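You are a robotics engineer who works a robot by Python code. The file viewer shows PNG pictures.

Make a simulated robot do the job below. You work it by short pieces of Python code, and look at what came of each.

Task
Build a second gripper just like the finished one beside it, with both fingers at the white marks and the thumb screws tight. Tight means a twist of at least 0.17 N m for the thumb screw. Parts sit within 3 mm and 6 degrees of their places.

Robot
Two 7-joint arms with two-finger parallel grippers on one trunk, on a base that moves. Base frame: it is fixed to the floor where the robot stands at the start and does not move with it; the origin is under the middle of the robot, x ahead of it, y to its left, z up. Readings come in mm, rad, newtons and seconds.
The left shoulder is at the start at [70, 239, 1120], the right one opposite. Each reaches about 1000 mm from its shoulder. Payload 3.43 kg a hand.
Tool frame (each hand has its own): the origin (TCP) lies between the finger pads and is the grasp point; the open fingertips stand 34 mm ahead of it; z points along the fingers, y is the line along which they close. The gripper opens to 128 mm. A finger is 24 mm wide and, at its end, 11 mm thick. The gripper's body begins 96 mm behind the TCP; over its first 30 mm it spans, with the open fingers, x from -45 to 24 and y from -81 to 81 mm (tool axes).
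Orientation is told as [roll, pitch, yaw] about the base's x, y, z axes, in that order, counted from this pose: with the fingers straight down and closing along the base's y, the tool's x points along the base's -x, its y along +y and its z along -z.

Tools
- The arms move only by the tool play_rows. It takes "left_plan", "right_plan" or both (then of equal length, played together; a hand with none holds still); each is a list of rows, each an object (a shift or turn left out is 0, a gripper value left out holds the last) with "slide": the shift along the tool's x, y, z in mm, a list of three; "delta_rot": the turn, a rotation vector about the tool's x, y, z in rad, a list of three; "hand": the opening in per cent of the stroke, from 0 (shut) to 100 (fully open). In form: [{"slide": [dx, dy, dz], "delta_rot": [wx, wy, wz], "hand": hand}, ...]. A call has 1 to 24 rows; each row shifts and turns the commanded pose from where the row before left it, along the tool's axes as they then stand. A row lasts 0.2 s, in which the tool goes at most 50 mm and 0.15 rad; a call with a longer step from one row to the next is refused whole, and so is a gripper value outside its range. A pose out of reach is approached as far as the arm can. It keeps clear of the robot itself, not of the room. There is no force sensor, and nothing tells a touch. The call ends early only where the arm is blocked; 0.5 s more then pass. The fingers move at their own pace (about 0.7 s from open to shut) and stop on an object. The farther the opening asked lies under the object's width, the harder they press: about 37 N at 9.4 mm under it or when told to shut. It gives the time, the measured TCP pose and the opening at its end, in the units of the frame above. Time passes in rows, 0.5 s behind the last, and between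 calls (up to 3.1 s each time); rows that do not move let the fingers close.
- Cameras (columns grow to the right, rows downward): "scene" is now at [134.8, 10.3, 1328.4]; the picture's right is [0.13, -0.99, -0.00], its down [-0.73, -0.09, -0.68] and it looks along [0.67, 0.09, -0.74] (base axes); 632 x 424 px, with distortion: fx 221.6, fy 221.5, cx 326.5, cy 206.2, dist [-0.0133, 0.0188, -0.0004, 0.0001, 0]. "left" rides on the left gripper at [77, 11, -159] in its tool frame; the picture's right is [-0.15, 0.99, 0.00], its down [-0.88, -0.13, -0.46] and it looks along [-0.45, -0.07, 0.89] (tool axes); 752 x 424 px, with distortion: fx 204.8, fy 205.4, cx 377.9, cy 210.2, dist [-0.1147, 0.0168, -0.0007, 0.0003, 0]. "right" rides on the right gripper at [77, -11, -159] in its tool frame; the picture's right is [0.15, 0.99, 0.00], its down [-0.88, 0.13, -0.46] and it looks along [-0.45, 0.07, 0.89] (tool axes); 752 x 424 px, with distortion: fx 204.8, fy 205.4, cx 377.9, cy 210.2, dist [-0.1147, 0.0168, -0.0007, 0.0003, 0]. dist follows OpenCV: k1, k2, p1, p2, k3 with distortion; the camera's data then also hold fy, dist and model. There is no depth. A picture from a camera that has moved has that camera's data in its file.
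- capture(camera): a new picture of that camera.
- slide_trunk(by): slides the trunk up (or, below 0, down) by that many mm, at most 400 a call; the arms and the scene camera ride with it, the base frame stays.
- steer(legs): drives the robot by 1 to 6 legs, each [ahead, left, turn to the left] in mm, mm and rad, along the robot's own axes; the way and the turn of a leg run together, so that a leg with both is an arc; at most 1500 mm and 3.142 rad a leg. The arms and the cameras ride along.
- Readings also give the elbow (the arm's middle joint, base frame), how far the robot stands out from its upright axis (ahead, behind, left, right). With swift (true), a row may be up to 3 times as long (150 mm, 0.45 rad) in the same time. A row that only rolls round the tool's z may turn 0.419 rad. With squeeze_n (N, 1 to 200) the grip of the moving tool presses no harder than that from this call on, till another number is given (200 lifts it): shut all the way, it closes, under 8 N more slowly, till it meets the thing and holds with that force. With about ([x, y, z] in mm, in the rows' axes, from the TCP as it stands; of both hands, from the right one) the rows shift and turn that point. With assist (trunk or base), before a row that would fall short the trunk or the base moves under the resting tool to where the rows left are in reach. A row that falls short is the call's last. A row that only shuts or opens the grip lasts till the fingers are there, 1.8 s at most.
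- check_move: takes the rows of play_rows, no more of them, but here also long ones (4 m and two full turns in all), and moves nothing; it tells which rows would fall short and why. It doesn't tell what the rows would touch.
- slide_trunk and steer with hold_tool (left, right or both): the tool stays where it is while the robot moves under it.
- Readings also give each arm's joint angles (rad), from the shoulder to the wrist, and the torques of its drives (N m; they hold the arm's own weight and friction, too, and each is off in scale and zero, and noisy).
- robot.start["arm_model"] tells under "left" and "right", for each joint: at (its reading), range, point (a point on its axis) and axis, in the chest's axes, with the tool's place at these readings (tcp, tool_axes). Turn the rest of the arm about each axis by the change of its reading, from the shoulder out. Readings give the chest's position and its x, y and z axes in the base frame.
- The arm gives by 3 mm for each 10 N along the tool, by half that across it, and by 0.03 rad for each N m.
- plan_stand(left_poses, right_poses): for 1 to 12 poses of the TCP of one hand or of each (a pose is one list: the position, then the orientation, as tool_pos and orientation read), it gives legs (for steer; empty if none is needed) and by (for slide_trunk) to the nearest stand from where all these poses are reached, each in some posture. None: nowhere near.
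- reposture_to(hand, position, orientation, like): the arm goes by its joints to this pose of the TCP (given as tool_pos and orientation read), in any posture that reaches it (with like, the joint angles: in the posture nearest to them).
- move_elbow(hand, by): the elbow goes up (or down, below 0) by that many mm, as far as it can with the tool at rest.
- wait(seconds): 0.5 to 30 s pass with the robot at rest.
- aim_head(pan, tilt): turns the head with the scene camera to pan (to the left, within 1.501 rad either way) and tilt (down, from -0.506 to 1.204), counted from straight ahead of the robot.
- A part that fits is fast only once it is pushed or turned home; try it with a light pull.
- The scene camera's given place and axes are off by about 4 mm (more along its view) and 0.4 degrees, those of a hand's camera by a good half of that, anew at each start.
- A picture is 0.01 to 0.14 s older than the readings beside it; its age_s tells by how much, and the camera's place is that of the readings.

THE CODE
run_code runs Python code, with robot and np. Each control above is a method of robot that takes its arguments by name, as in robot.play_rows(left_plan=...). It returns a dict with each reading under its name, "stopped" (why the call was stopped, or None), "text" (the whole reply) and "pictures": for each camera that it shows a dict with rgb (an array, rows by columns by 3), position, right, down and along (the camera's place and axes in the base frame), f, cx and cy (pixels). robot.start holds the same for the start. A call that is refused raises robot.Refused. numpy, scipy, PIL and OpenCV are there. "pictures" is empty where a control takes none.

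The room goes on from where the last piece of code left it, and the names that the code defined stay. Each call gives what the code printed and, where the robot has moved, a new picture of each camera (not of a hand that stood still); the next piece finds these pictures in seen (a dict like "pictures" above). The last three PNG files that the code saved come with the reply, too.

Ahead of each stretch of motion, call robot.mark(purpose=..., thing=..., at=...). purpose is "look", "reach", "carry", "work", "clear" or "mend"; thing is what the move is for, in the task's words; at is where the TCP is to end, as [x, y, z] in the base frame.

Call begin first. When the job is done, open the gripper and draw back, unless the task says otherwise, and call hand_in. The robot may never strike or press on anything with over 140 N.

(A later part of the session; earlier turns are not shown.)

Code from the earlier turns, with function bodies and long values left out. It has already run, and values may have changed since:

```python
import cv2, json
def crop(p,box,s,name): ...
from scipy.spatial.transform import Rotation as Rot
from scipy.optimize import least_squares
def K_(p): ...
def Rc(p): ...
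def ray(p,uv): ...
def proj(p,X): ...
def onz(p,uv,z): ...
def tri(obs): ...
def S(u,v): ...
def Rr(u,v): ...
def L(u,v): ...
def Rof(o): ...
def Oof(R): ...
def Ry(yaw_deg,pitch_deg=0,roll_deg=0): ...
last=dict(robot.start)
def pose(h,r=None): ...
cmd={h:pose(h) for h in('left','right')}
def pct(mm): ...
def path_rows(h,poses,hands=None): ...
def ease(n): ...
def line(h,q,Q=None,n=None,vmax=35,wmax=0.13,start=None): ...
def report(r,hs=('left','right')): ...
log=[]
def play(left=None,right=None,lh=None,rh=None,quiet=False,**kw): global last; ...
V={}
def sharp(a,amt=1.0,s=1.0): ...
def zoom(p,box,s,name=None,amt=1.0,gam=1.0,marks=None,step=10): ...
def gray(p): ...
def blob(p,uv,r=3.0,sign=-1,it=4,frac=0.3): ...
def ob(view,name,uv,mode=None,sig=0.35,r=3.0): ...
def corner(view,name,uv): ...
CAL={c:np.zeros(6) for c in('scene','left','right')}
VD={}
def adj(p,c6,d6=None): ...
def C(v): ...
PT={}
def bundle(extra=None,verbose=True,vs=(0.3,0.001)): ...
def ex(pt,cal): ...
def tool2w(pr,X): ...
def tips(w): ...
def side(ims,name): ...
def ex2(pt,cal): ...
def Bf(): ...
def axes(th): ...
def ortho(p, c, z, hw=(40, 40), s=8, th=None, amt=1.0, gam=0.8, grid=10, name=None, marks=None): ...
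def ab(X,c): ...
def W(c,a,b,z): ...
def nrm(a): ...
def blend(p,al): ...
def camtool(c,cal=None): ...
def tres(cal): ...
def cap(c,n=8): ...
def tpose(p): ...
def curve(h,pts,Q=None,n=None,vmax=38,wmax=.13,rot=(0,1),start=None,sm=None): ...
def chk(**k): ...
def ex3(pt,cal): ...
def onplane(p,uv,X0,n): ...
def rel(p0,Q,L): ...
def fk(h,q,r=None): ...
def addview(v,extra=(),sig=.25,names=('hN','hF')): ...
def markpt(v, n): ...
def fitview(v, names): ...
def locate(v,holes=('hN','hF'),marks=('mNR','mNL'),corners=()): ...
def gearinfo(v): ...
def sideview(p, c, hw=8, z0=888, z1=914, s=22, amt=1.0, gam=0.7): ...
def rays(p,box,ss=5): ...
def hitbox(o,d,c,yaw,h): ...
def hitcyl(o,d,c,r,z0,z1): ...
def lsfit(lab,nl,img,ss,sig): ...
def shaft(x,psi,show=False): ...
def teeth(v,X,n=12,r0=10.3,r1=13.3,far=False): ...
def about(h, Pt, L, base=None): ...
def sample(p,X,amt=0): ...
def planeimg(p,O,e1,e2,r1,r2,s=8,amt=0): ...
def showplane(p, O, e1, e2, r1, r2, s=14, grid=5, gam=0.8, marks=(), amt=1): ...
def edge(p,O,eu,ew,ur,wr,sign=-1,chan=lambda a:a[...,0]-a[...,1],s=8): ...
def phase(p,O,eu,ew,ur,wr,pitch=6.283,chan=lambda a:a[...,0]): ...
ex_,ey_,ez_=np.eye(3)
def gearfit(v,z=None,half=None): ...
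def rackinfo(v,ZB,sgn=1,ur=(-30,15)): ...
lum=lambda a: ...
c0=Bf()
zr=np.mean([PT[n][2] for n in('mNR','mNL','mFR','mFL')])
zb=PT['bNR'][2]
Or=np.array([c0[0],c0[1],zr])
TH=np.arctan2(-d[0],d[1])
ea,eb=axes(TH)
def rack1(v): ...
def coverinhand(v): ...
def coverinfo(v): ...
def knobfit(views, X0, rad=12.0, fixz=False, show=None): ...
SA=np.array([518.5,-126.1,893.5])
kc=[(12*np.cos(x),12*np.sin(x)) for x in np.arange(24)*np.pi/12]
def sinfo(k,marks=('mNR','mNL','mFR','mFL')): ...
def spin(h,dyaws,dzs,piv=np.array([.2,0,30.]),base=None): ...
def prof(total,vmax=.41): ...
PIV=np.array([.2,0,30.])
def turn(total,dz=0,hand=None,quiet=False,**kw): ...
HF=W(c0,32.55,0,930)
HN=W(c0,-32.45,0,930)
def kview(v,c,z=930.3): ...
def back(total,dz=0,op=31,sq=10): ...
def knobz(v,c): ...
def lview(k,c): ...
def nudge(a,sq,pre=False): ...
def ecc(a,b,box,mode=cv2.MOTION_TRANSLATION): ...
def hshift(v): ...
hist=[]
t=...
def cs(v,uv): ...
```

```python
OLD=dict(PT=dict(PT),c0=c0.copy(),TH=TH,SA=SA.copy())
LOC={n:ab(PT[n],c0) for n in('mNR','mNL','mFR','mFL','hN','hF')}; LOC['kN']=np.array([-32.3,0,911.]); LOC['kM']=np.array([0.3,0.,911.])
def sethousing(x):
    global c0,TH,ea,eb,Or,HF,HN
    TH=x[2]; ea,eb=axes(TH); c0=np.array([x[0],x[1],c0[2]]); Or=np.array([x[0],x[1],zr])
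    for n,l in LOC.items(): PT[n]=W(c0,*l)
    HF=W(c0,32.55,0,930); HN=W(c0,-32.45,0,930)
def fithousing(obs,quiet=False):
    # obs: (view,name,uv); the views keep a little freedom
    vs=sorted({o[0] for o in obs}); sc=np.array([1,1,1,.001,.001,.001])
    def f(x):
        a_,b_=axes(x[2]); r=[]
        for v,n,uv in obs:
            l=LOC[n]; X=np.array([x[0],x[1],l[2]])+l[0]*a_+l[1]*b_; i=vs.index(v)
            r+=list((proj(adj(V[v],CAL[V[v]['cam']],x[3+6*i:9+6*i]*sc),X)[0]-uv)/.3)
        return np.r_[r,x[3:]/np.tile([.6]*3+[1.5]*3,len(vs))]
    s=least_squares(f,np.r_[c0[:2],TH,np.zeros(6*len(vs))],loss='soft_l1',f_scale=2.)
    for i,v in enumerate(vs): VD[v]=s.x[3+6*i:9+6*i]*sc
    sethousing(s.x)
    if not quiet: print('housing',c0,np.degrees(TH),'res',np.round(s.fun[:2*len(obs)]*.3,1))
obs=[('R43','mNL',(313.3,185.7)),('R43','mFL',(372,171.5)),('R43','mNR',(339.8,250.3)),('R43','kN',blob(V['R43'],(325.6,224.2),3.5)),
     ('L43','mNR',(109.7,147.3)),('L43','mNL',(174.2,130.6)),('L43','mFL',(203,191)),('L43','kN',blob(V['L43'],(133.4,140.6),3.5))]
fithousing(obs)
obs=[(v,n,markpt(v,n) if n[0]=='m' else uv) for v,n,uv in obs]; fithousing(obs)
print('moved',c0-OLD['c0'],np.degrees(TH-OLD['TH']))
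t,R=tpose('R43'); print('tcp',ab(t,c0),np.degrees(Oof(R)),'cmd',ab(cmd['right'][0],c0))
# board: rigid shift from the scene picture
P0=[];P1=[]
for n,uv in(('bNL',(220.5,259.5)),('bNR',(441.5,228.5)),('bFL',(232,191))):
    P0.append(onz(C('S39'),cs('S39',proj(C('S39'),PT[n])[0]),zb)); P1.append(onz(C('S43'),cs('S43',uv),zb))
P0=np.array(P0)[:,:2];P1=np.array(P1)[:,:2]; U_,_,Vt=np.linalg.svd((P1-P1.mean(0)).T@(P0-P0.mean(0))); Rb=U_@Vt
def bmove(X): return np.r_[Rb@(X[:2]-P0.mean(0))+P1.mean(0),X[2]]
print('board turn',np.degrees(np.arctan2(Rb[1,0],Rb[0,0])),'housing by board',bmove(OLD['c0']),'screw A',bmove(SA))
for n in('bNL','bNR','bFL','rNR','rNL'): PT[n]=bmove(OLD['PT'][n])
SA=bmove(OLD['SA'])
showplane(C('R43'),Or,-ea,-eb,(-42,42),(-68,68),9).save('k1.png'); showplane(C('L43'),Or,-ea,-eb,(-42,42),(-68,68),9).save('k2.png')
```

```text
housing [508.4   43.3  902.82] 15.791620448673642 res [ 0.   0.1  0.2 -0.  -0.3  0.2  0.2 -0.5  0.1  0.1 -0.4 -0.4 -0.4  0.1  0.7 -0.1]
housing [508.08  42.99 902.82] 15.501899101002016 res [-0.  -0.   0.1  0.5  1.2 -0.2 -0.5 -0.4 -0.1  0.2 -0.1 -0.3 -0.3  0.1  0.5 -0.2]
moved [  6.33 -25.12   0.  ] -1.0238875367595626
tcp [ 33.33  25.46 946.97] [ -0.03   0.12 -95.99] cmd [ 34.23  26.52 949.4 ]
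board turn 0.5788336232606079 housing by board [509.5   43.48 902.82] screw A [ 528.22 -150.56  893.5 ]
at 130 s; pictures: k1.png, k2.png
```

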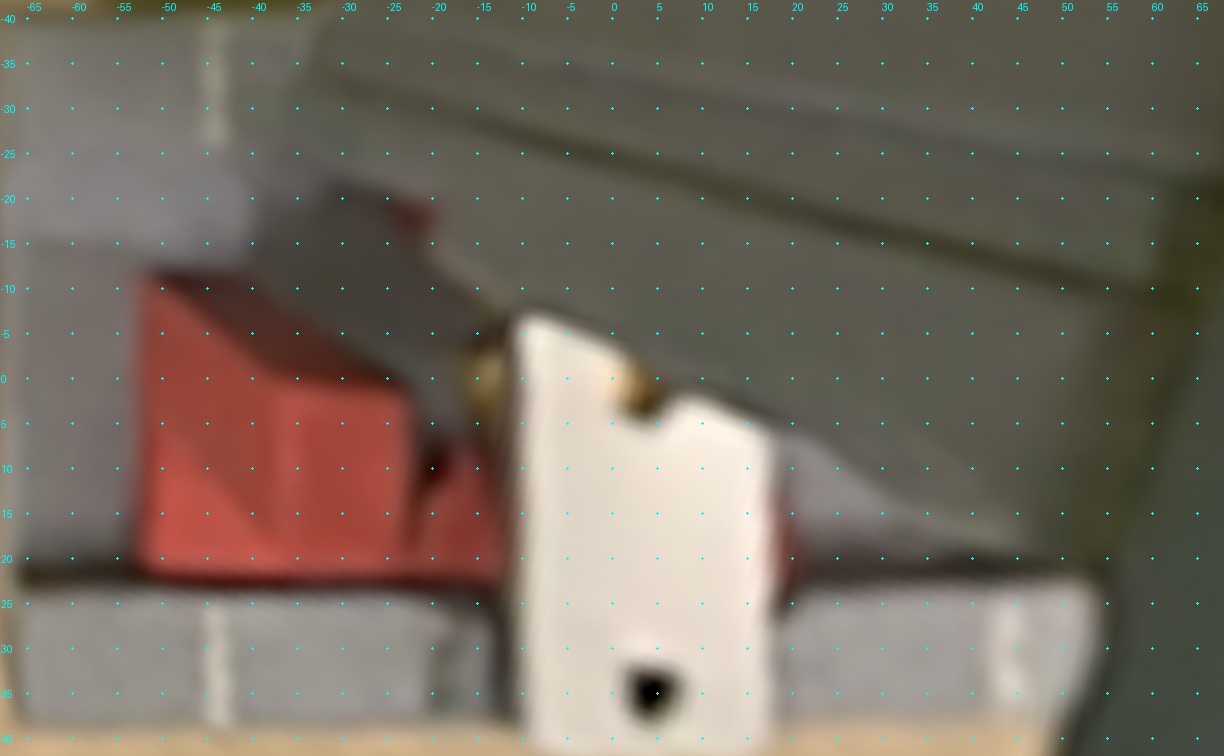

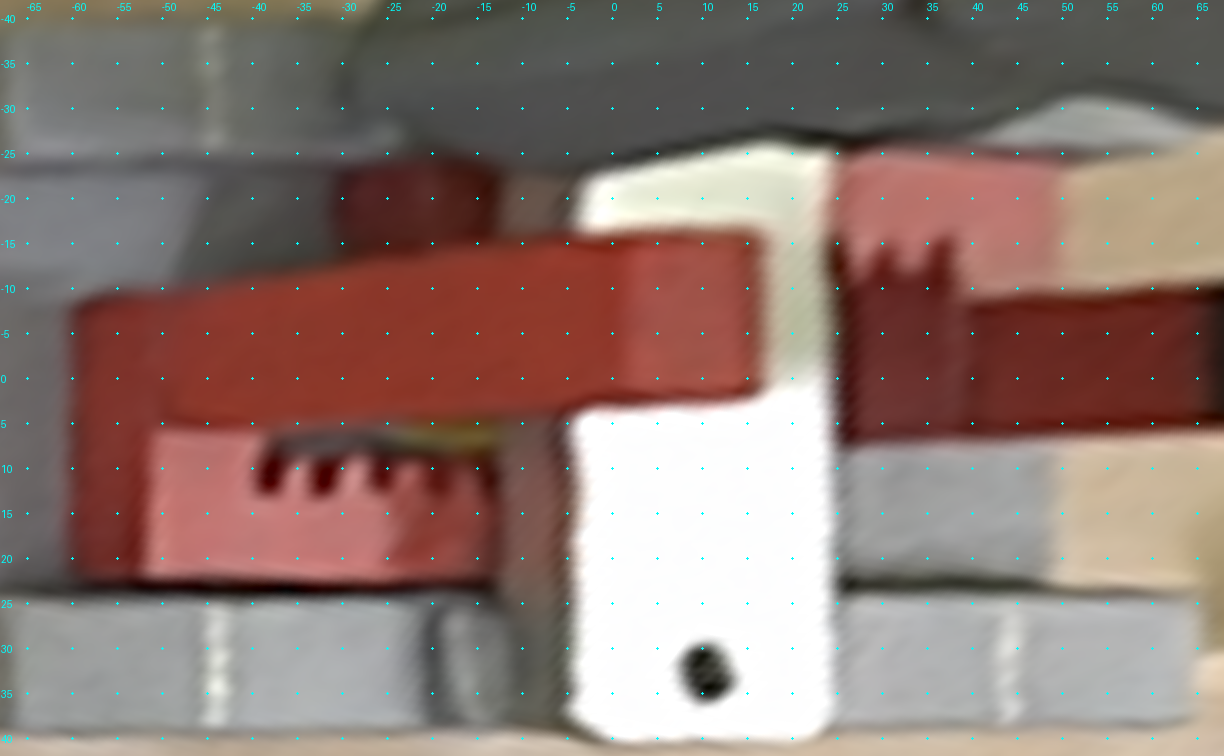

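```python
p0,Q=cmd['right']; tgt=W(c0,33.4,0.9,972)
robot.mark(purpose='mend',thing='far thumb screw (the board has shifted)',at=[tgt[0],tgt[1],951])
rp=curve('right',[p0+[0,0,22]+2*eb,tgt+[0,0,3],tgt],n=6)
play(right=rp,rh=[None]*3+[pct(34)])
V['R44']=cap('right',10); V['L44']=cap('left',10)
def relocate(vn,quiet=False):
    for it in range(2):
        obs=[]
        for v,ns in vn.items():
            for n in ns: obs.append((v,n,markpt(v,n) if n[0]=='m' else blob(V[v],proj(C(v),PT[n])[0],3.5)))
        fithousing(obs,quiet or it==0)
zoom(V['R44'],(295,135,435,260),8,'k1.png',gam=.7,marks=proj(C('R44'),[PT[n] for n in('mNR','mFR','mNL','mFL','kN')]+[HF]))
zoom(V['L44'],(60,100,250,240),7,'k2.png',gam=.8,marks=proj(C('L44'),[PT[n] for n in('mNR','mFR','mNL','mFL','kN')]+[HF]))
```

```text
t 131.8 stopped None
right [538.   51.8 970.8] rpy [ -0.17   0.06 -96.03] w 34.1 | err [-2.02 -0.99 -1.2 ] [0.08 0.16 0.3 ]
   q [ 1.86  0.18 -1.69  1.72 -1.3   1.46  0.04] tq [24.54  0.6  10.02 -2.71  0.13  0.14  0.23]
at 132 s; pictures: scene, right, k1.png, k2.png
```

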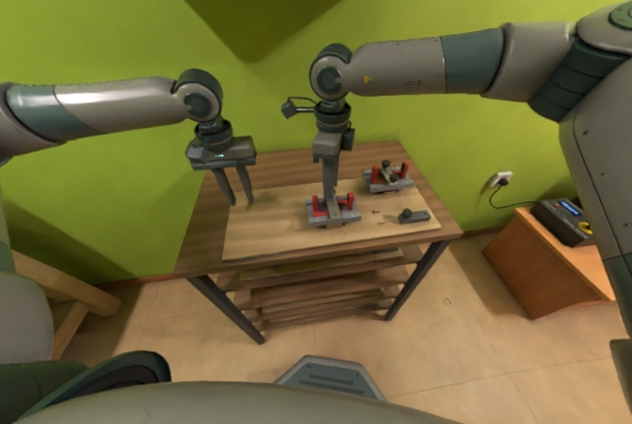

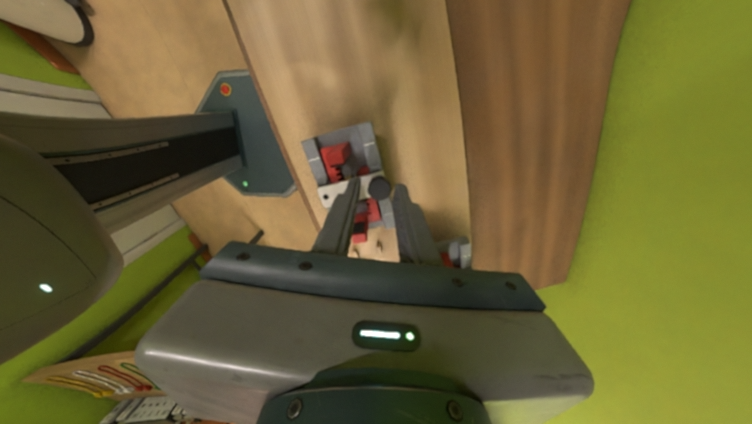

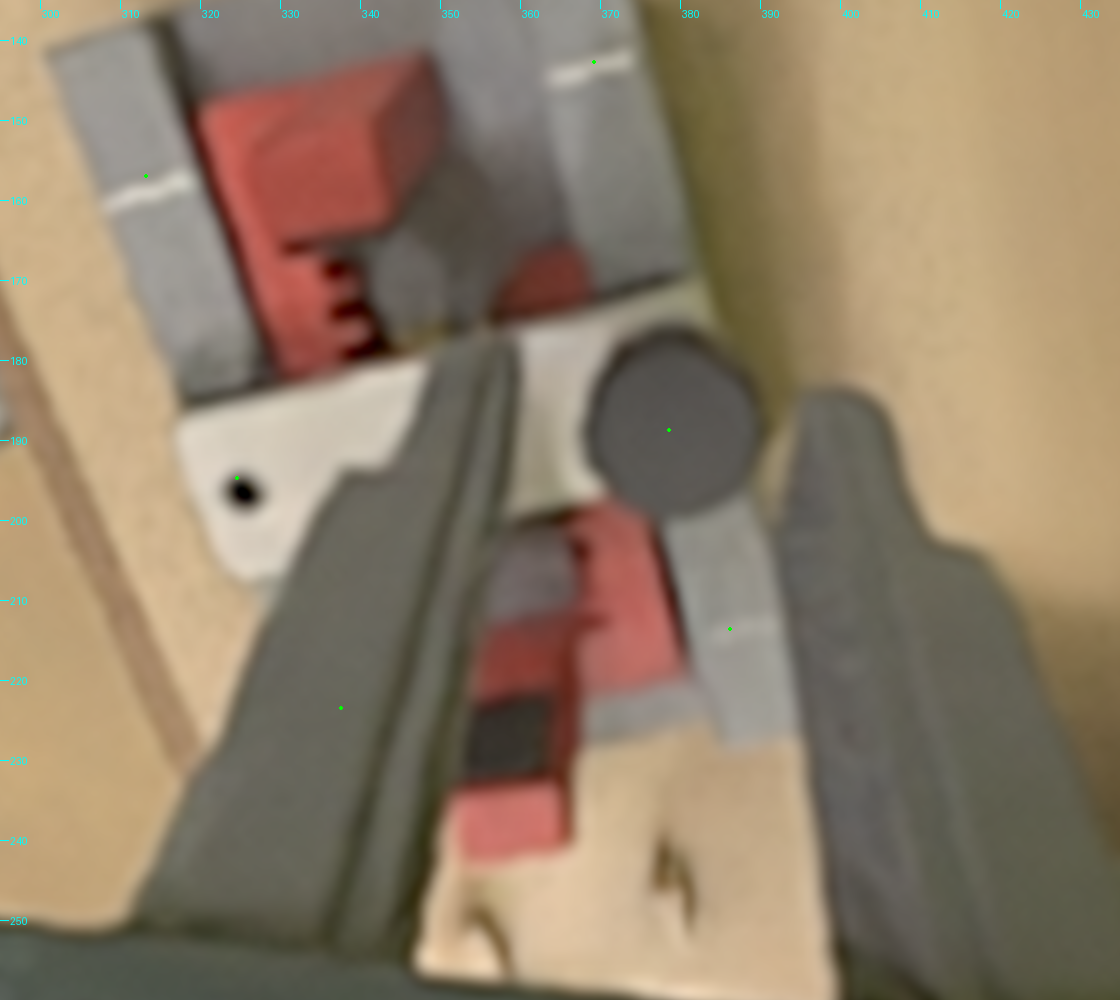

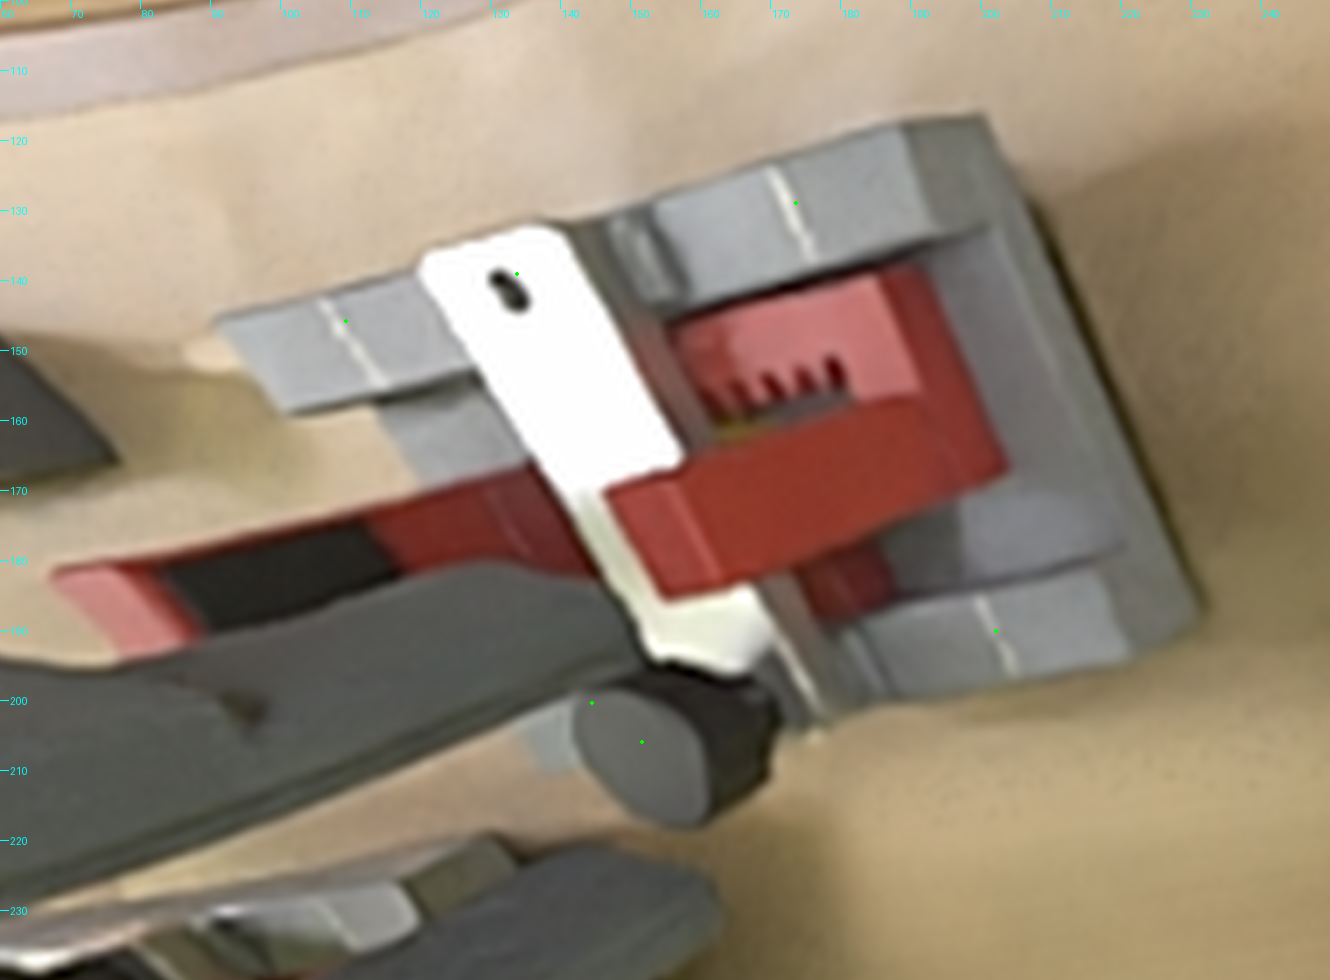

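```python
relocate({'R44':('mNL','mFL','kN'),'L44':('mNR','mNL','mFL','kN')})
K,rk=knobfit(['R44','L44'],HF+[0,0,.4]); t,R=tpose('R44'); print('knob',ab(K,c0),rk,'tcp',ab(t,c0),'cmd',ab(cmd['right'][0],c0))
dxy=(K-t)*[1,1,0]; print(dxy)
p0,Q=cmd['right']; g=p0+dxy*.6; g[2]=951
ps=line('right',g,n=3)
play(right=ps+[ps[-1]]*2,rh=[None]*4+[0],squeeze_n=200)
V['R45']=cap('right',8)
ct=camtool('right'); ct['f32']=V['R45']['f32']; zk2=tpose('R45')[0][2]-930.5
showplane(ct,np.array([0,0,zk2]),ex_,ey_,(-18,20),(-18,18),16,gam=.6,marks=kc).save('k1.png')
```

```text
housing [509.56  42.04 902.82] 16.842392661143904 res [-0.1  0.1  0.2 -0.   0.1 -0.1 -0.1  0.  -0.4 -0.4 -0.1  0.4  0.7 -0.1]
knob [ 32.9    0.87 931.51] 11.985417373937969 tcp [ 30.3    0.78 970.45] cmd [ 32.27   1.46 972.  ]
[ 2.46  0.84 -0.  ]
t 133.2 stopped None
right [539.6  51.4 949.3] rpy [  0.     0.17 -96.03] w 23.3 | err [-1.9  -1.89 -1.7 ] [ 0.17 -0.02  0.29]
   q [ 1.83  0.18 -1.71  1.72 -1.34  1.44  0.05] tq [24.04  0.12  9.91 -2.26  0.01  0.49  0.2 ]
at 133 s; pictures: scene, right, k1.png
```

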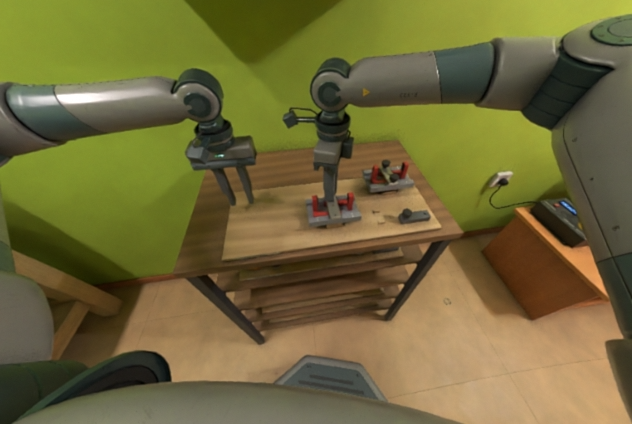

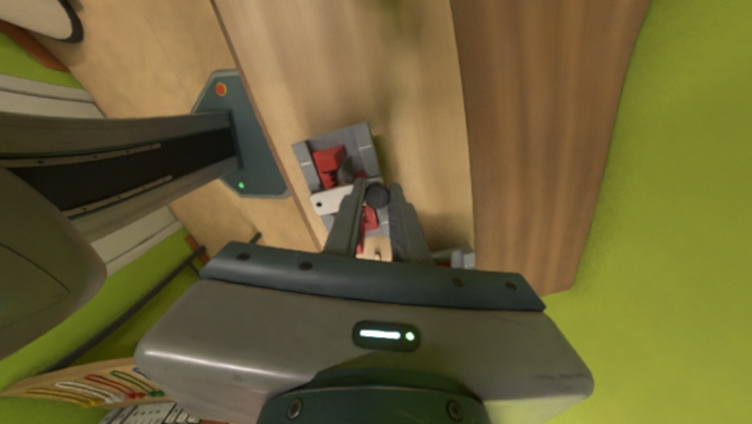

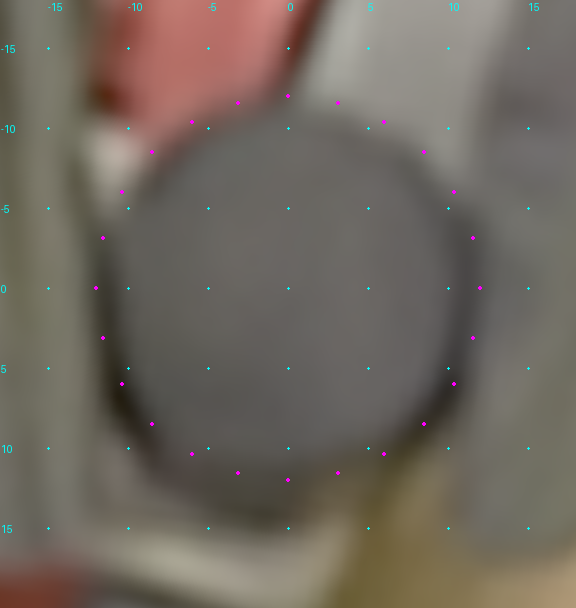

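```python
robot.mark(purpose='work',thing='far thumb screw',at=cmd['right'][0].tolist())
def hshift2(v,ref='L44'): print(v,'NL',ecc(ref,v,(162,112,210,142)),'FL',ecc(ref,v,(195,172,236,198)),'NR',ecc(ref,v,(88,136,120,162)),'board corner',ecc(ref,v,(395,10,430,42)))
for i in range(4):
    t=nudge(.2,200)
    V['Lx']=cap('left',4); hshift2('Lx')
    if t>=.52 or last['right_grip_width']<22: break
```

```text
nudge 0.20 sq 200: j7 0.24 tq7 0.43 w 23.3 yawerr 0.70 [24.24 -0.62  9.34 -2.6   0.16 -0.29]
Lx NL [1.03 0.6 ] FL [0.2  0.37] NR [-0.16 -0.7 ] board corner [0.15 0.14]
nudge 0.20 sq 200: j7 0.43 tq7 0.43 w 23.3 yawerr 0.75 [24.23 -0.13  8.72 -2.49  0.18  0.07]
Lx NL [0.78 0.4 ] FL [-0.04  0.23] NR [-0.25 -0.93] board corner [-0.11  0.09]
nudge 0.20 sq 200: j7 0.62 tq7 0.50 w 23.3 yawerr 0.81 [24.14  0.85  8.45 -2.75 -0.04  0.23]
Lx NL [0.76 0.45] FL [-0.03  0.22] NR [-0.26 -0.85] board corner [-0.1   0.06]
nudge 0.20 sq 200: j7 0.83 tq7 0.55 w 23.3 yawerr 0.47 [23.96  1.14  8.78 -3.02  0.08  0.25]
Lx NL [0.74 0.52] FL [0.11 0.42] NR [-0.26 -0.81] board corner [-0.02  0.13]
at 137 s; pictures: scene, right
```

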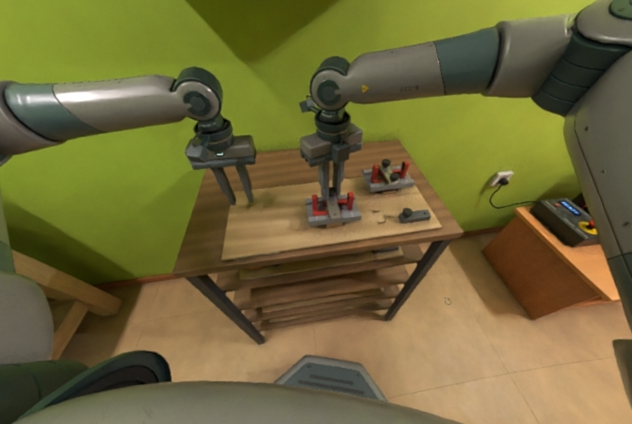

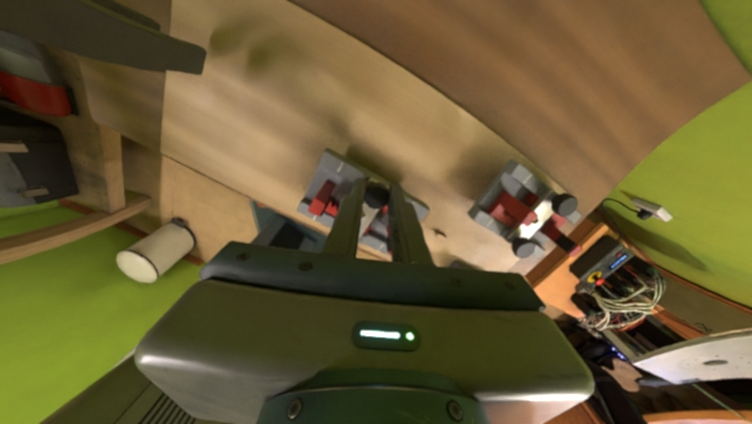

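```python
p0,Q=cmd['right']
robot.mark(purpose='clear',thing='far thumb screw',at=(p0+[0,0,40]).tolist())
play(right=[(p0,Q)],rh=[pct(36)])
assert last['right_grip_width']>33
tgt=SA+[1.0,.5,0]; tgt[2]=941
rp=curve('right',[p0+[0,0,36],p0+[0,0,52]-15*eb,tgt+[0,0,60],tgt],Ry(16.8),n=17,rot=(.2,.95))
for q,_ in rp[:8]: print(ab(q,c0)-[0,0,34],end='')
print(max(np.linalg.norm(r['delta_rot']) for r in path_rows('right',rp)),path_rows('right',rp)[8])
chk(right=rp)
robot.mark(purpose='reach',thing='second thumb screw',at=[tgt[0],tgt[1],915])
try: play(right=rp,rh=[None]*6+[pct(40)])
except robot.Refused as e: print('refused',e)
V['R46']=cap('right',10); V['L46']=cap('left',10)
zoom(V['R46'],(335,155,420,225),10,'k1.png',gam=.7,marks=proj(C('R46'),[SA]))
zoom(V['L46'],(60,100,250,240),7,'k2.png',gam=.8)
```

```text
t 137.6 stopped None
right [540.6  52.2 949.4] rpy [   0.      0.   -141.86] w 36.0 | err [-0.76 -1.16 -1.6 ] [ 0.   -0.    0.29]
   q [ 1.89  0.17 -1.78  1.72 -1.28  1.37  0.83] tq [24.85 -0.38 10.28 -2.27  0.23  0.21  0.26]
[ 33.72   1.6  921.01][ 33.72   1.38 929.07][ 33.72   0.47 940.95][ 33.72  -2.87 955.97][ 30.67 -17.25 964.93][ 23.65 -36.88 966.98][ 15.53 -58.18 967.85][  6.8  -80.46 968.11]0.278875750696966 {'slide': [-24.24754808899533, -1.8240831697048547, 0.13206096174519638], 'delta_rot': [-2.263607030587798e-20, 4.0710638523166685e-21, -0.27092362838566625]}
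every row is in reach
refused row 5 steps farther than a row can; nothing moved
at 138 s; pictures: scene, right, k1.png, k2.png
```

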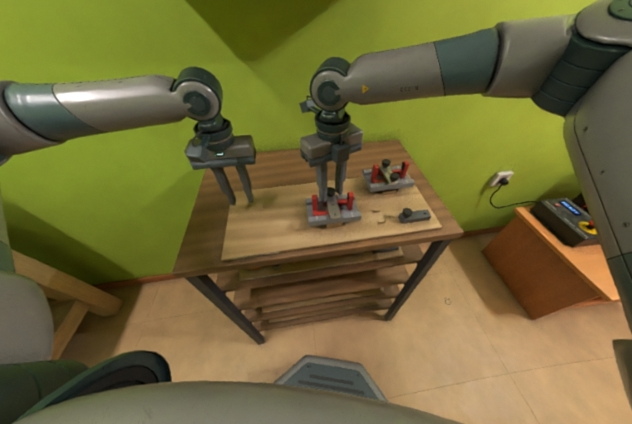

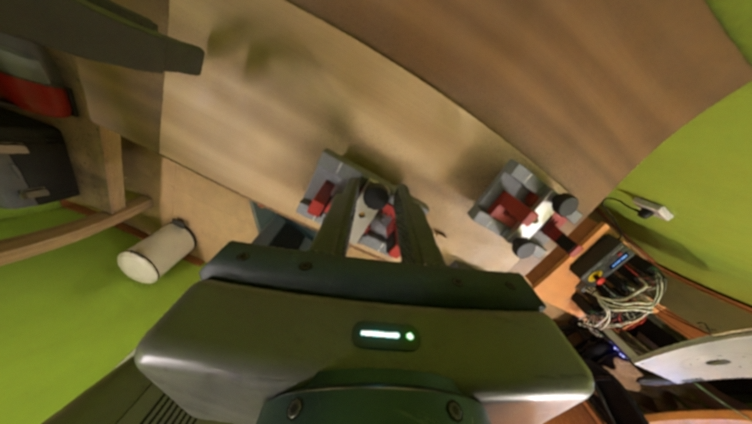

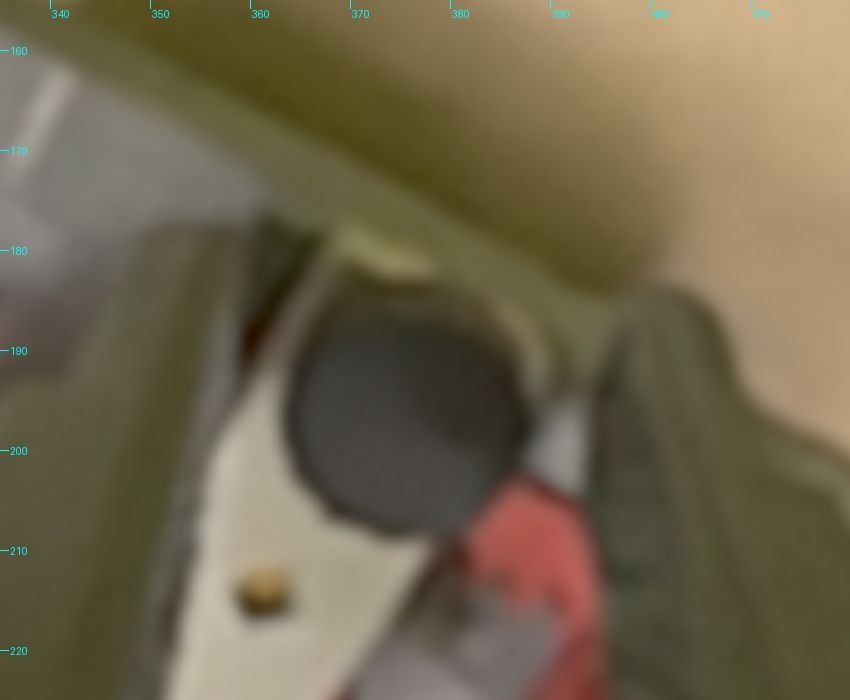

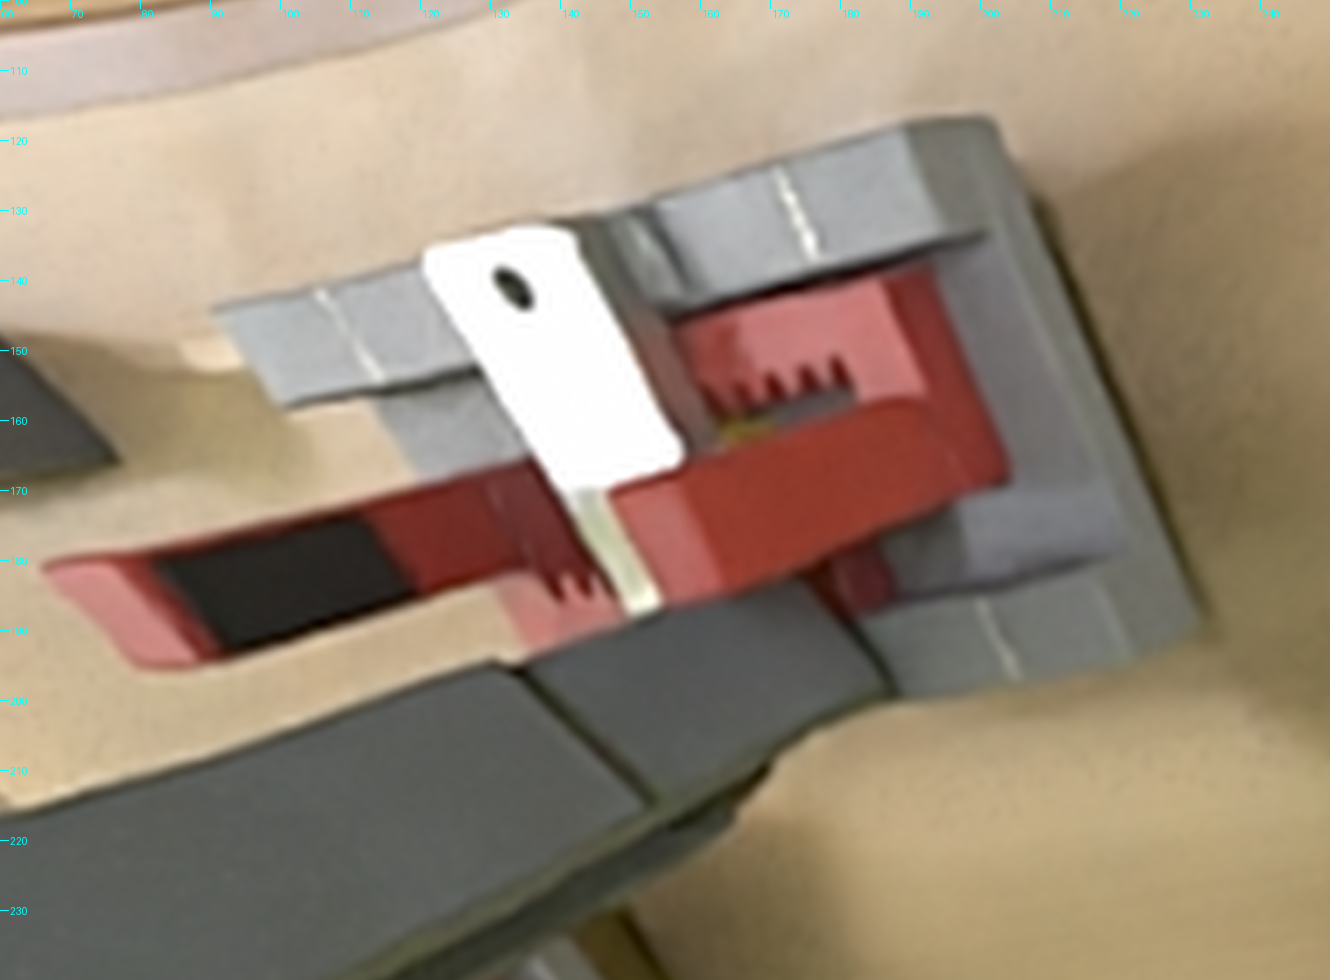

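```python
import inspect
print([k for k in V if k[0]=='L'], [k for k in V if k[0]=='R'])
print(PT.keys(), PIV)
from PIL import Image
for cam,nm in (('scene','k1'),('left','k2'),('right','k3')):
    r=robot.capture(camera=cam); p=r['pictures'][cam]
    Image.fromarray(p['rgb']).resize((p['rgb'].shape[1]*2,p['rgb'].shape[0]*2),Image.LANCZOS).save(nm+'.png')
print(r['text'])
```

```text
['L0', 'L1', 'L2', 'L5', 'L13', 'L14', 'L15', 'L16', 'L17', 'L18', 'L19', 'L20', 'L21', 'L22', 'L23', 'L24', 'L25', 'L26', 'L27', 'L28', 'L29', 'L30', 'L31', 'L33', 'L34', 'L34r', 'L35', 'L35r', 'L36', 'L36r', 'L37', 'L37r', 'L38', 'L38r', 'L39', 'L39r', 'L40', 'L41', 'L42', 'L43', 'L43r', 'L44', 'Lx', 'L46'] ['R0', 'R1', 'R2', 'R3', 'R4', 'R5', 'R6', 'R7', 'R8', 'R9', 'R10', 'R11', 'R12', 'R13', 'R14', 'R15', 'R17', 'R18', 'R20', 'R22', 'R24', 'R25', 'R27', 'R28', 'R29', 'R30', 'R31', 'R32', 'R33', 'R34', 'R39', 'R43', 'R44', 'R45', 'R46']
dict_keys(['bFL', 'bNL', 'bNR', 'cF', 'cM', 'cN', 'gear', 'hF', 'hN', 'mFL', 'mFR', 'mNL', 'mNR', 'rNR', 'rNL', 'pin', 'kN', 'kM']) [ 0.2  0.  30. ]
taken
at 138 s; pictures: k1.png, k2.png, k3.png
```

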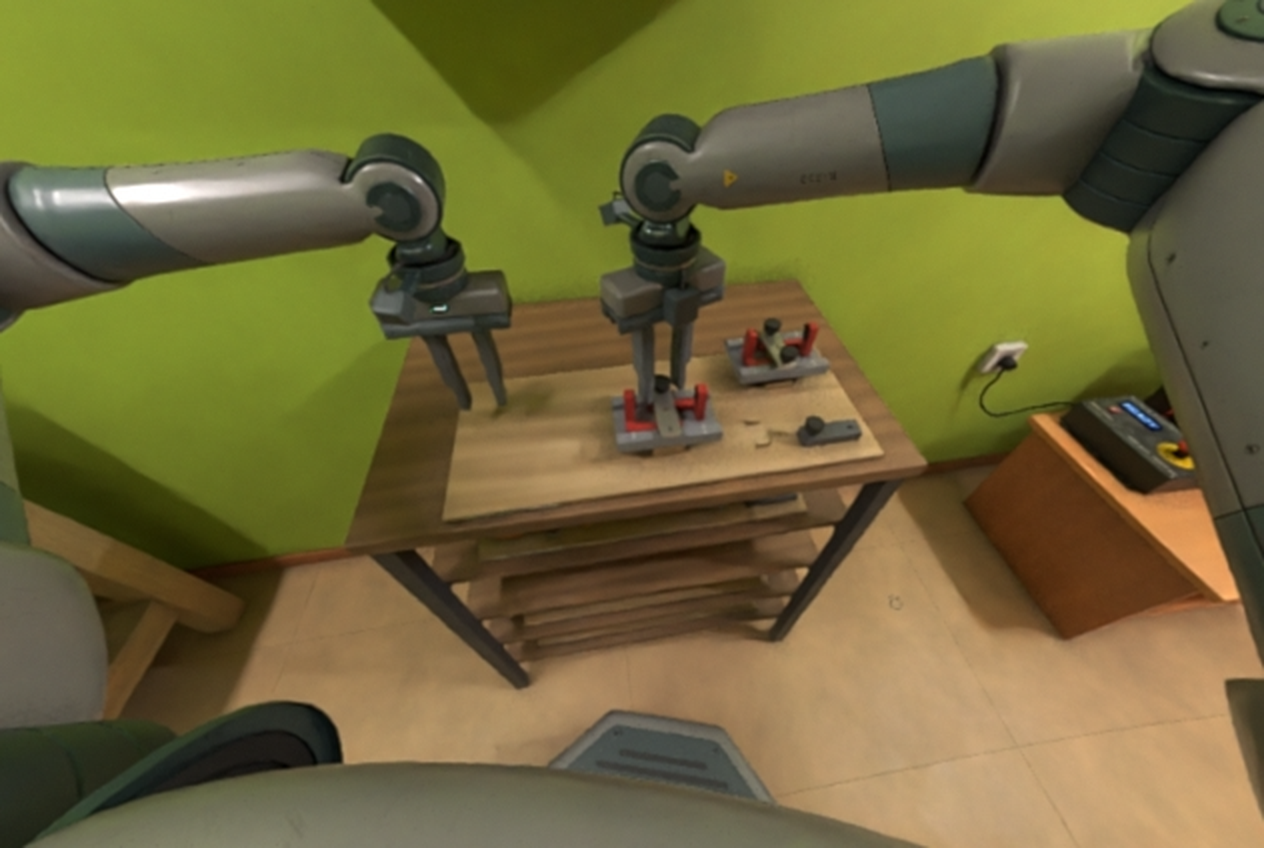

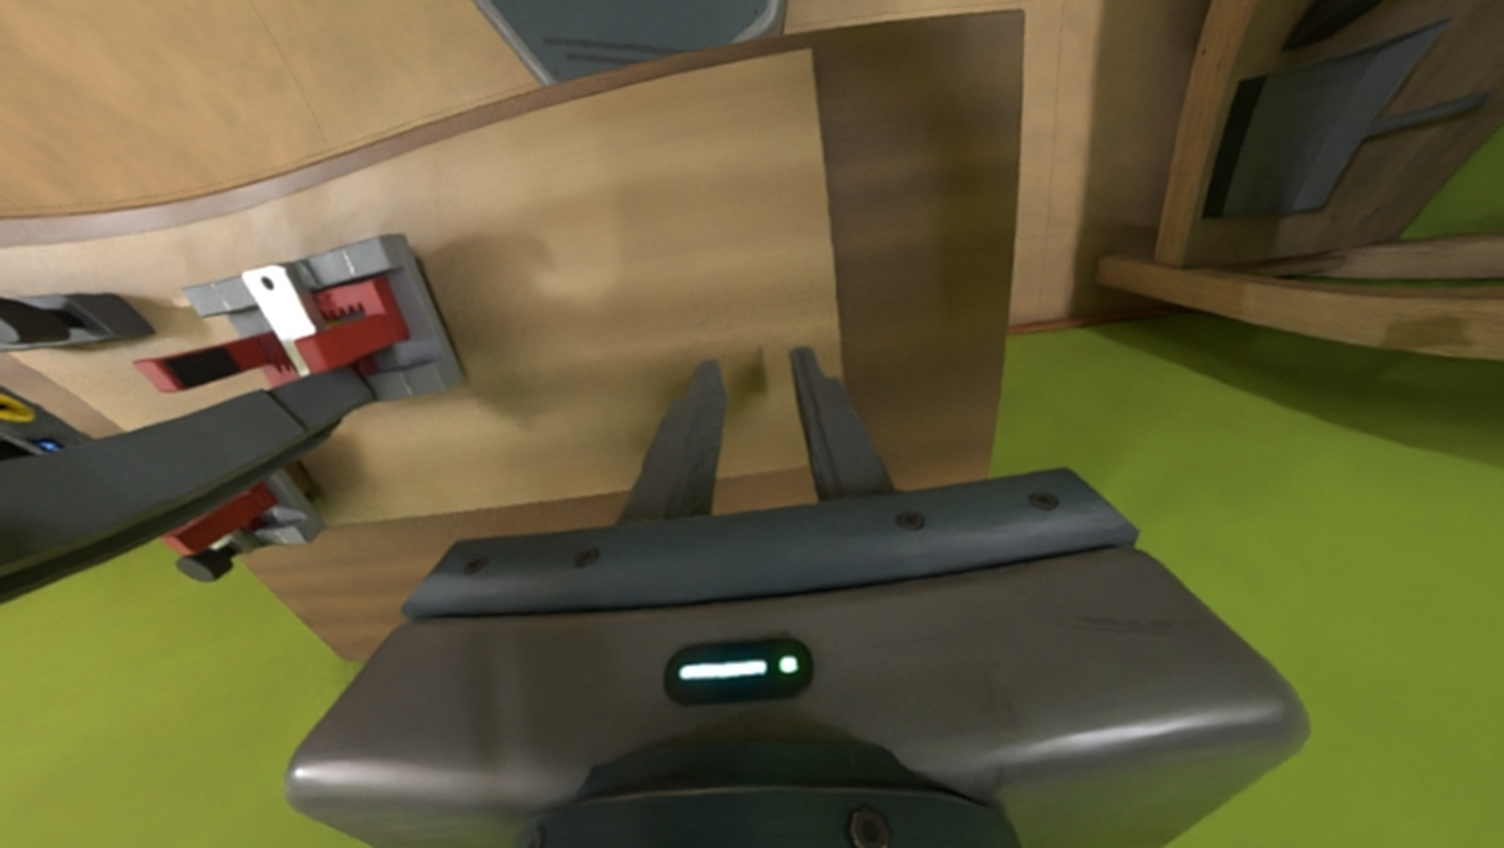

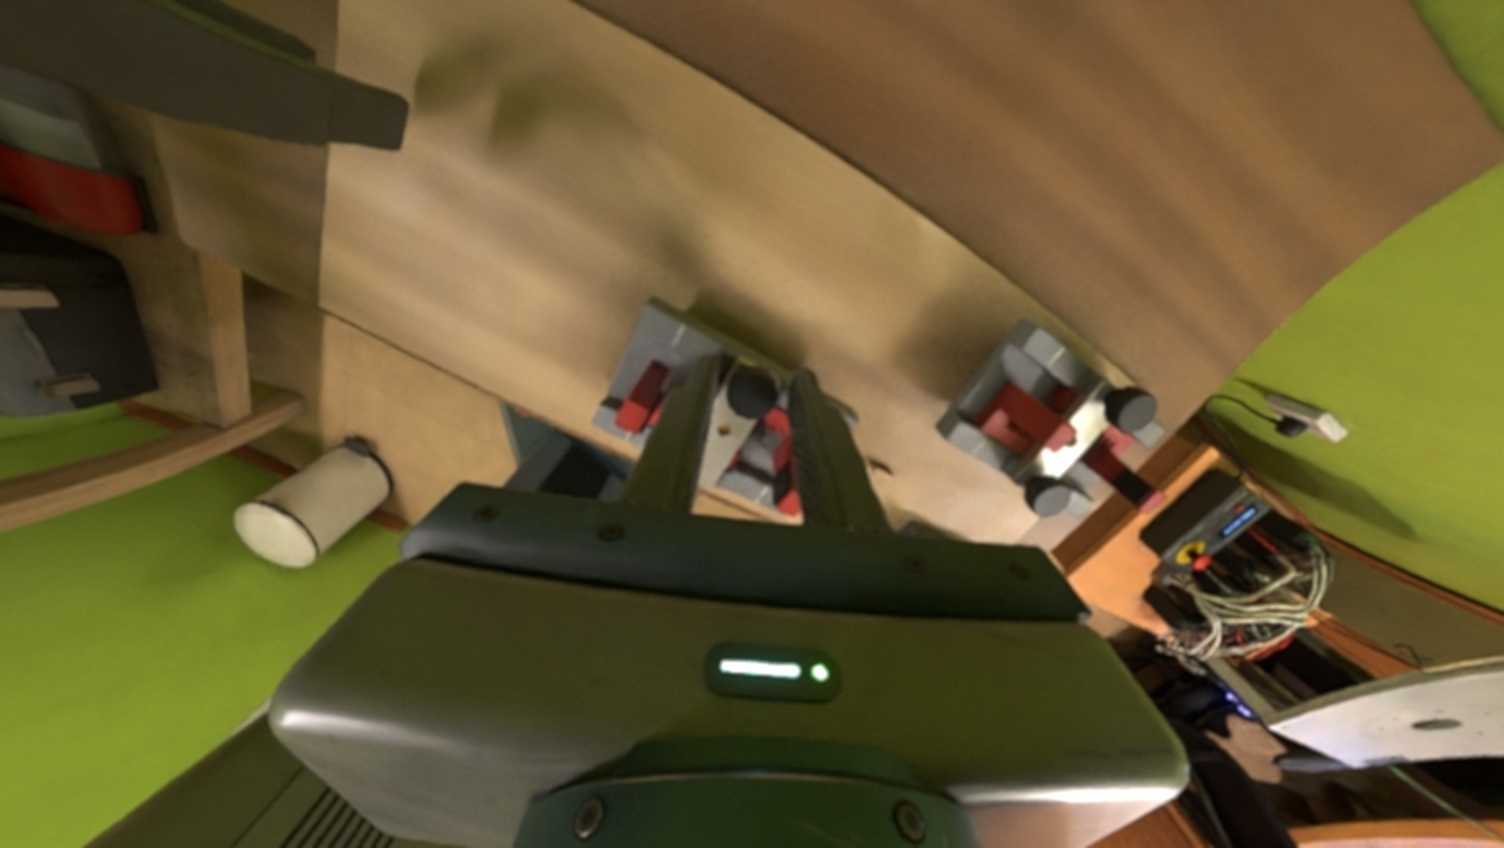

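```python
p0,Q0=cmd['right']; tgt=np.r_[SA[:2]+[1,.5],941]
ps=curve('right',[p0+[0,0,38],p0+[0,0,54]-15*eb,tgt+[0,0,62],tgt],None,n=21)
yaw0=np.degrees(Rot.from_matrix(Q0@Ry(0).T).as_rotvec()[2]); tot=np.radians(16.8-yaw0); print(yaw0,tot)
w=np.r_[.3,.7,np.ones(17),.7,.3]; f=np.cumsum(w)/w.sum(); print(tot/w.sum())
ps=[(p,Rot.from_euler('z',tot*k).as_matrix()@Q0) for (p,_),k in zip(ps,f)]
for p,Q in ps: print(ab(p,c0))
chk(right=ps)
```

```text
-142.15930925123803 2.774363323129986
0.14601912226999927
[ 33.72   1.61 953.97]
[ 33.72   1.52 959.64]
[ 33.72   1.17 967.93]
[ 33.72   0.17 978.65]
[ 33.72  -2.67 991.34]
[  31.9   -13.42 1000.17]
[  26.51  -29.11 1002.39]
[  20.19  -46.06 1003.46]
[  13.31  -63.9  1003.96]
[   6.09  -82.26 1004.11]
[  -1.29 -100.79 1004.01]
[  -8.62 -119.09 1003.11]
[ -15.66 -136.66 1000.46]
[ -22.15 -152.86  995.62]
[ -27.73 -166.79  988.27]
[ -31.99 -177.44  978.6 ]
[ -34.7  -184.21  967.85]
[ -36.09 -187.68  957.77]
[ -36.66 -189.1   949.62]
[ -36.82 -189.5   943.96]
[ -36.84 -189.55  941.  ]
every row is in reach
at 138 s; pictures: scene
```

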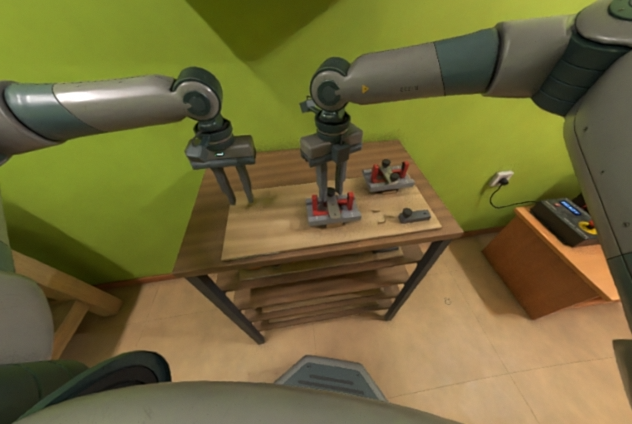

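```python
robot.mark(purpose='reach',thing='second thumb screw',at=[float(SA[0]),float(SA[1]),915.])
r=play(right=ps,rh=[None]*6+[pct(40)])
V['R47']=cap('right'); V['L47']=cap('left')
p=C('R47'); print(tpose('R47')[0])
X,rr=knobfit(['R47'],SA,fixz=True); print(X,rr,X-SA)
th=np.arange(24)*np.pi/12; mk=proj(p,X+12*np.c_[np.cos(th),np.sin(th),0*th])
zoom(p,(320,140,440,240),9,'k1.png',gam=.7,marks=mk)
```

```text
t 143.1 stopped None
right [ 529.  -151.   939.2] rpy [ 0.    0.   16.96] w 40.7 | err [-0.22 -0.94 -1.8 ] [0.   0.   0.16]
   q [ 1.69  0.66 -1.56  2.03 -1.45  1.6  -2.06] tq [22.75 -1.79 10.18 -1.45  0.12  0.22  0.31]
[ 529.06 -151.33  939.49]
[ 527.1  -150.94  893.5 ] 12.036936165787418 [-1.12 -0.38  0.  ]
at 143 s; pictures: scene, right, k1.png
```

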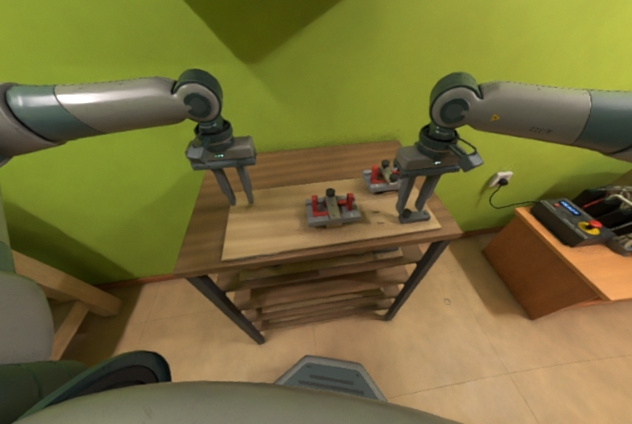

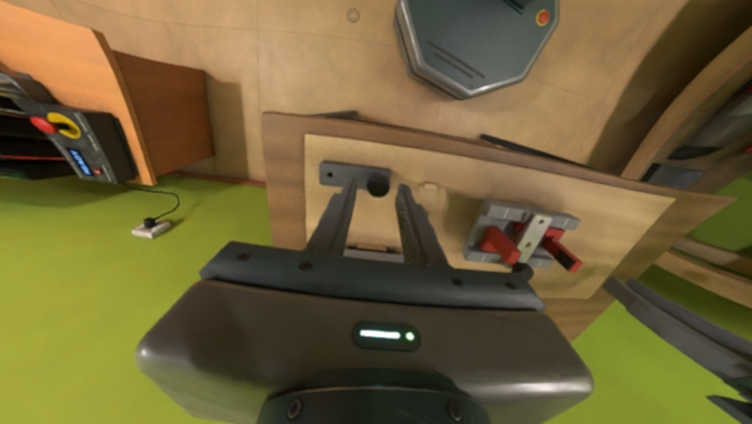

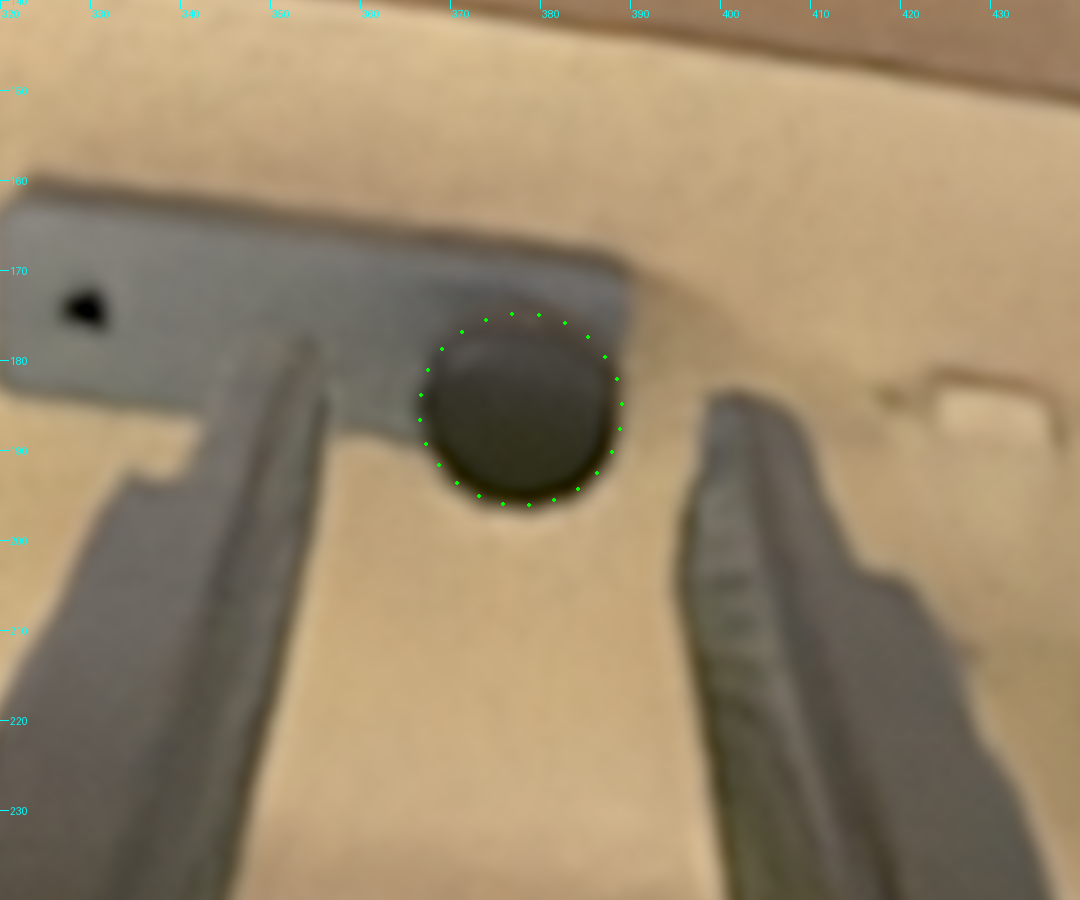

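```python
def halffit(v,X0,angs=np.radians(np.arange(-100,101,5)),rad=None):
    p=C(v); X=np.array(X0,float); d=X-p['position']; az=np.arctan2(d[1],d[0]); U=np.c_[np.cos(az+angs),np.sin(az+angs),0*angs]; r=12.
    for it in range(3):
        rr=r+np.arange(-2.5,2.51,.1); a=sample(p,X+U[:,None,:]*rr[None,:,None]); g=np.linalg.norm(np.gradient(a,axis=1),axis=-1)
        g2=np.clip(g-.5*g.max(1,keepdims=True),0,None); re=(g2*rr).sum(1)/g2.sum(1); Y=X+U*re[:,None]
        s=least_squares(lambda x: np.r_[np.linalg.norm(Y[:,:2]-x[:2],axis=1)-x[2],(x[2]-12)*(100 if rad else .01)],np.r_[X[:2],r],loss='cauchy',f_scale=.3); X[:2]=s.x[:2]; r=s.x[2]
    return X,r
print(halffit('R47',X)); print(halffit('R47',X,rad=12))
for v in ('R30','R31','R32','R33','R34'):
    tp,tR=tpose(v); print(v,tp)
    X_,r_=halffit(v,tp+tR@[0,0,21.8]); print('   ',tR.T@(X_-tp),r_)
showplane(p,X,-ea,-eb,(-30,30),(-30,70),10).save('k1.png')
```

```text
(array([ 527.89, -150.58,  893.5 ]), np.float64(11.911545651060804))
(array([ 527.79, -150.65,  893.5 ]), np.float64(11.999962067211445))
R30 [532.66  77.41 972.09]
    [ 0.27  0.09 21.8 ] 12.089075289441938
R31 [532.63  77.52 958.69]
    [ 0.39  0.07 21.8 ] 12.184615074230638
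R32 [533.27  77.68 954.35]
    [ 0.38  0.12 21.8 ] 12.174711224109977
R33 [532.73  75.94 954.63]
    [-0.05 -0.8  21.8 ] 12.726519600229077
R34 [532.45  78.66 953.94]
    [ 0.13 -0.18 21.8 ] 12.678244684869332
at 143 s; pictures: k1.png
```

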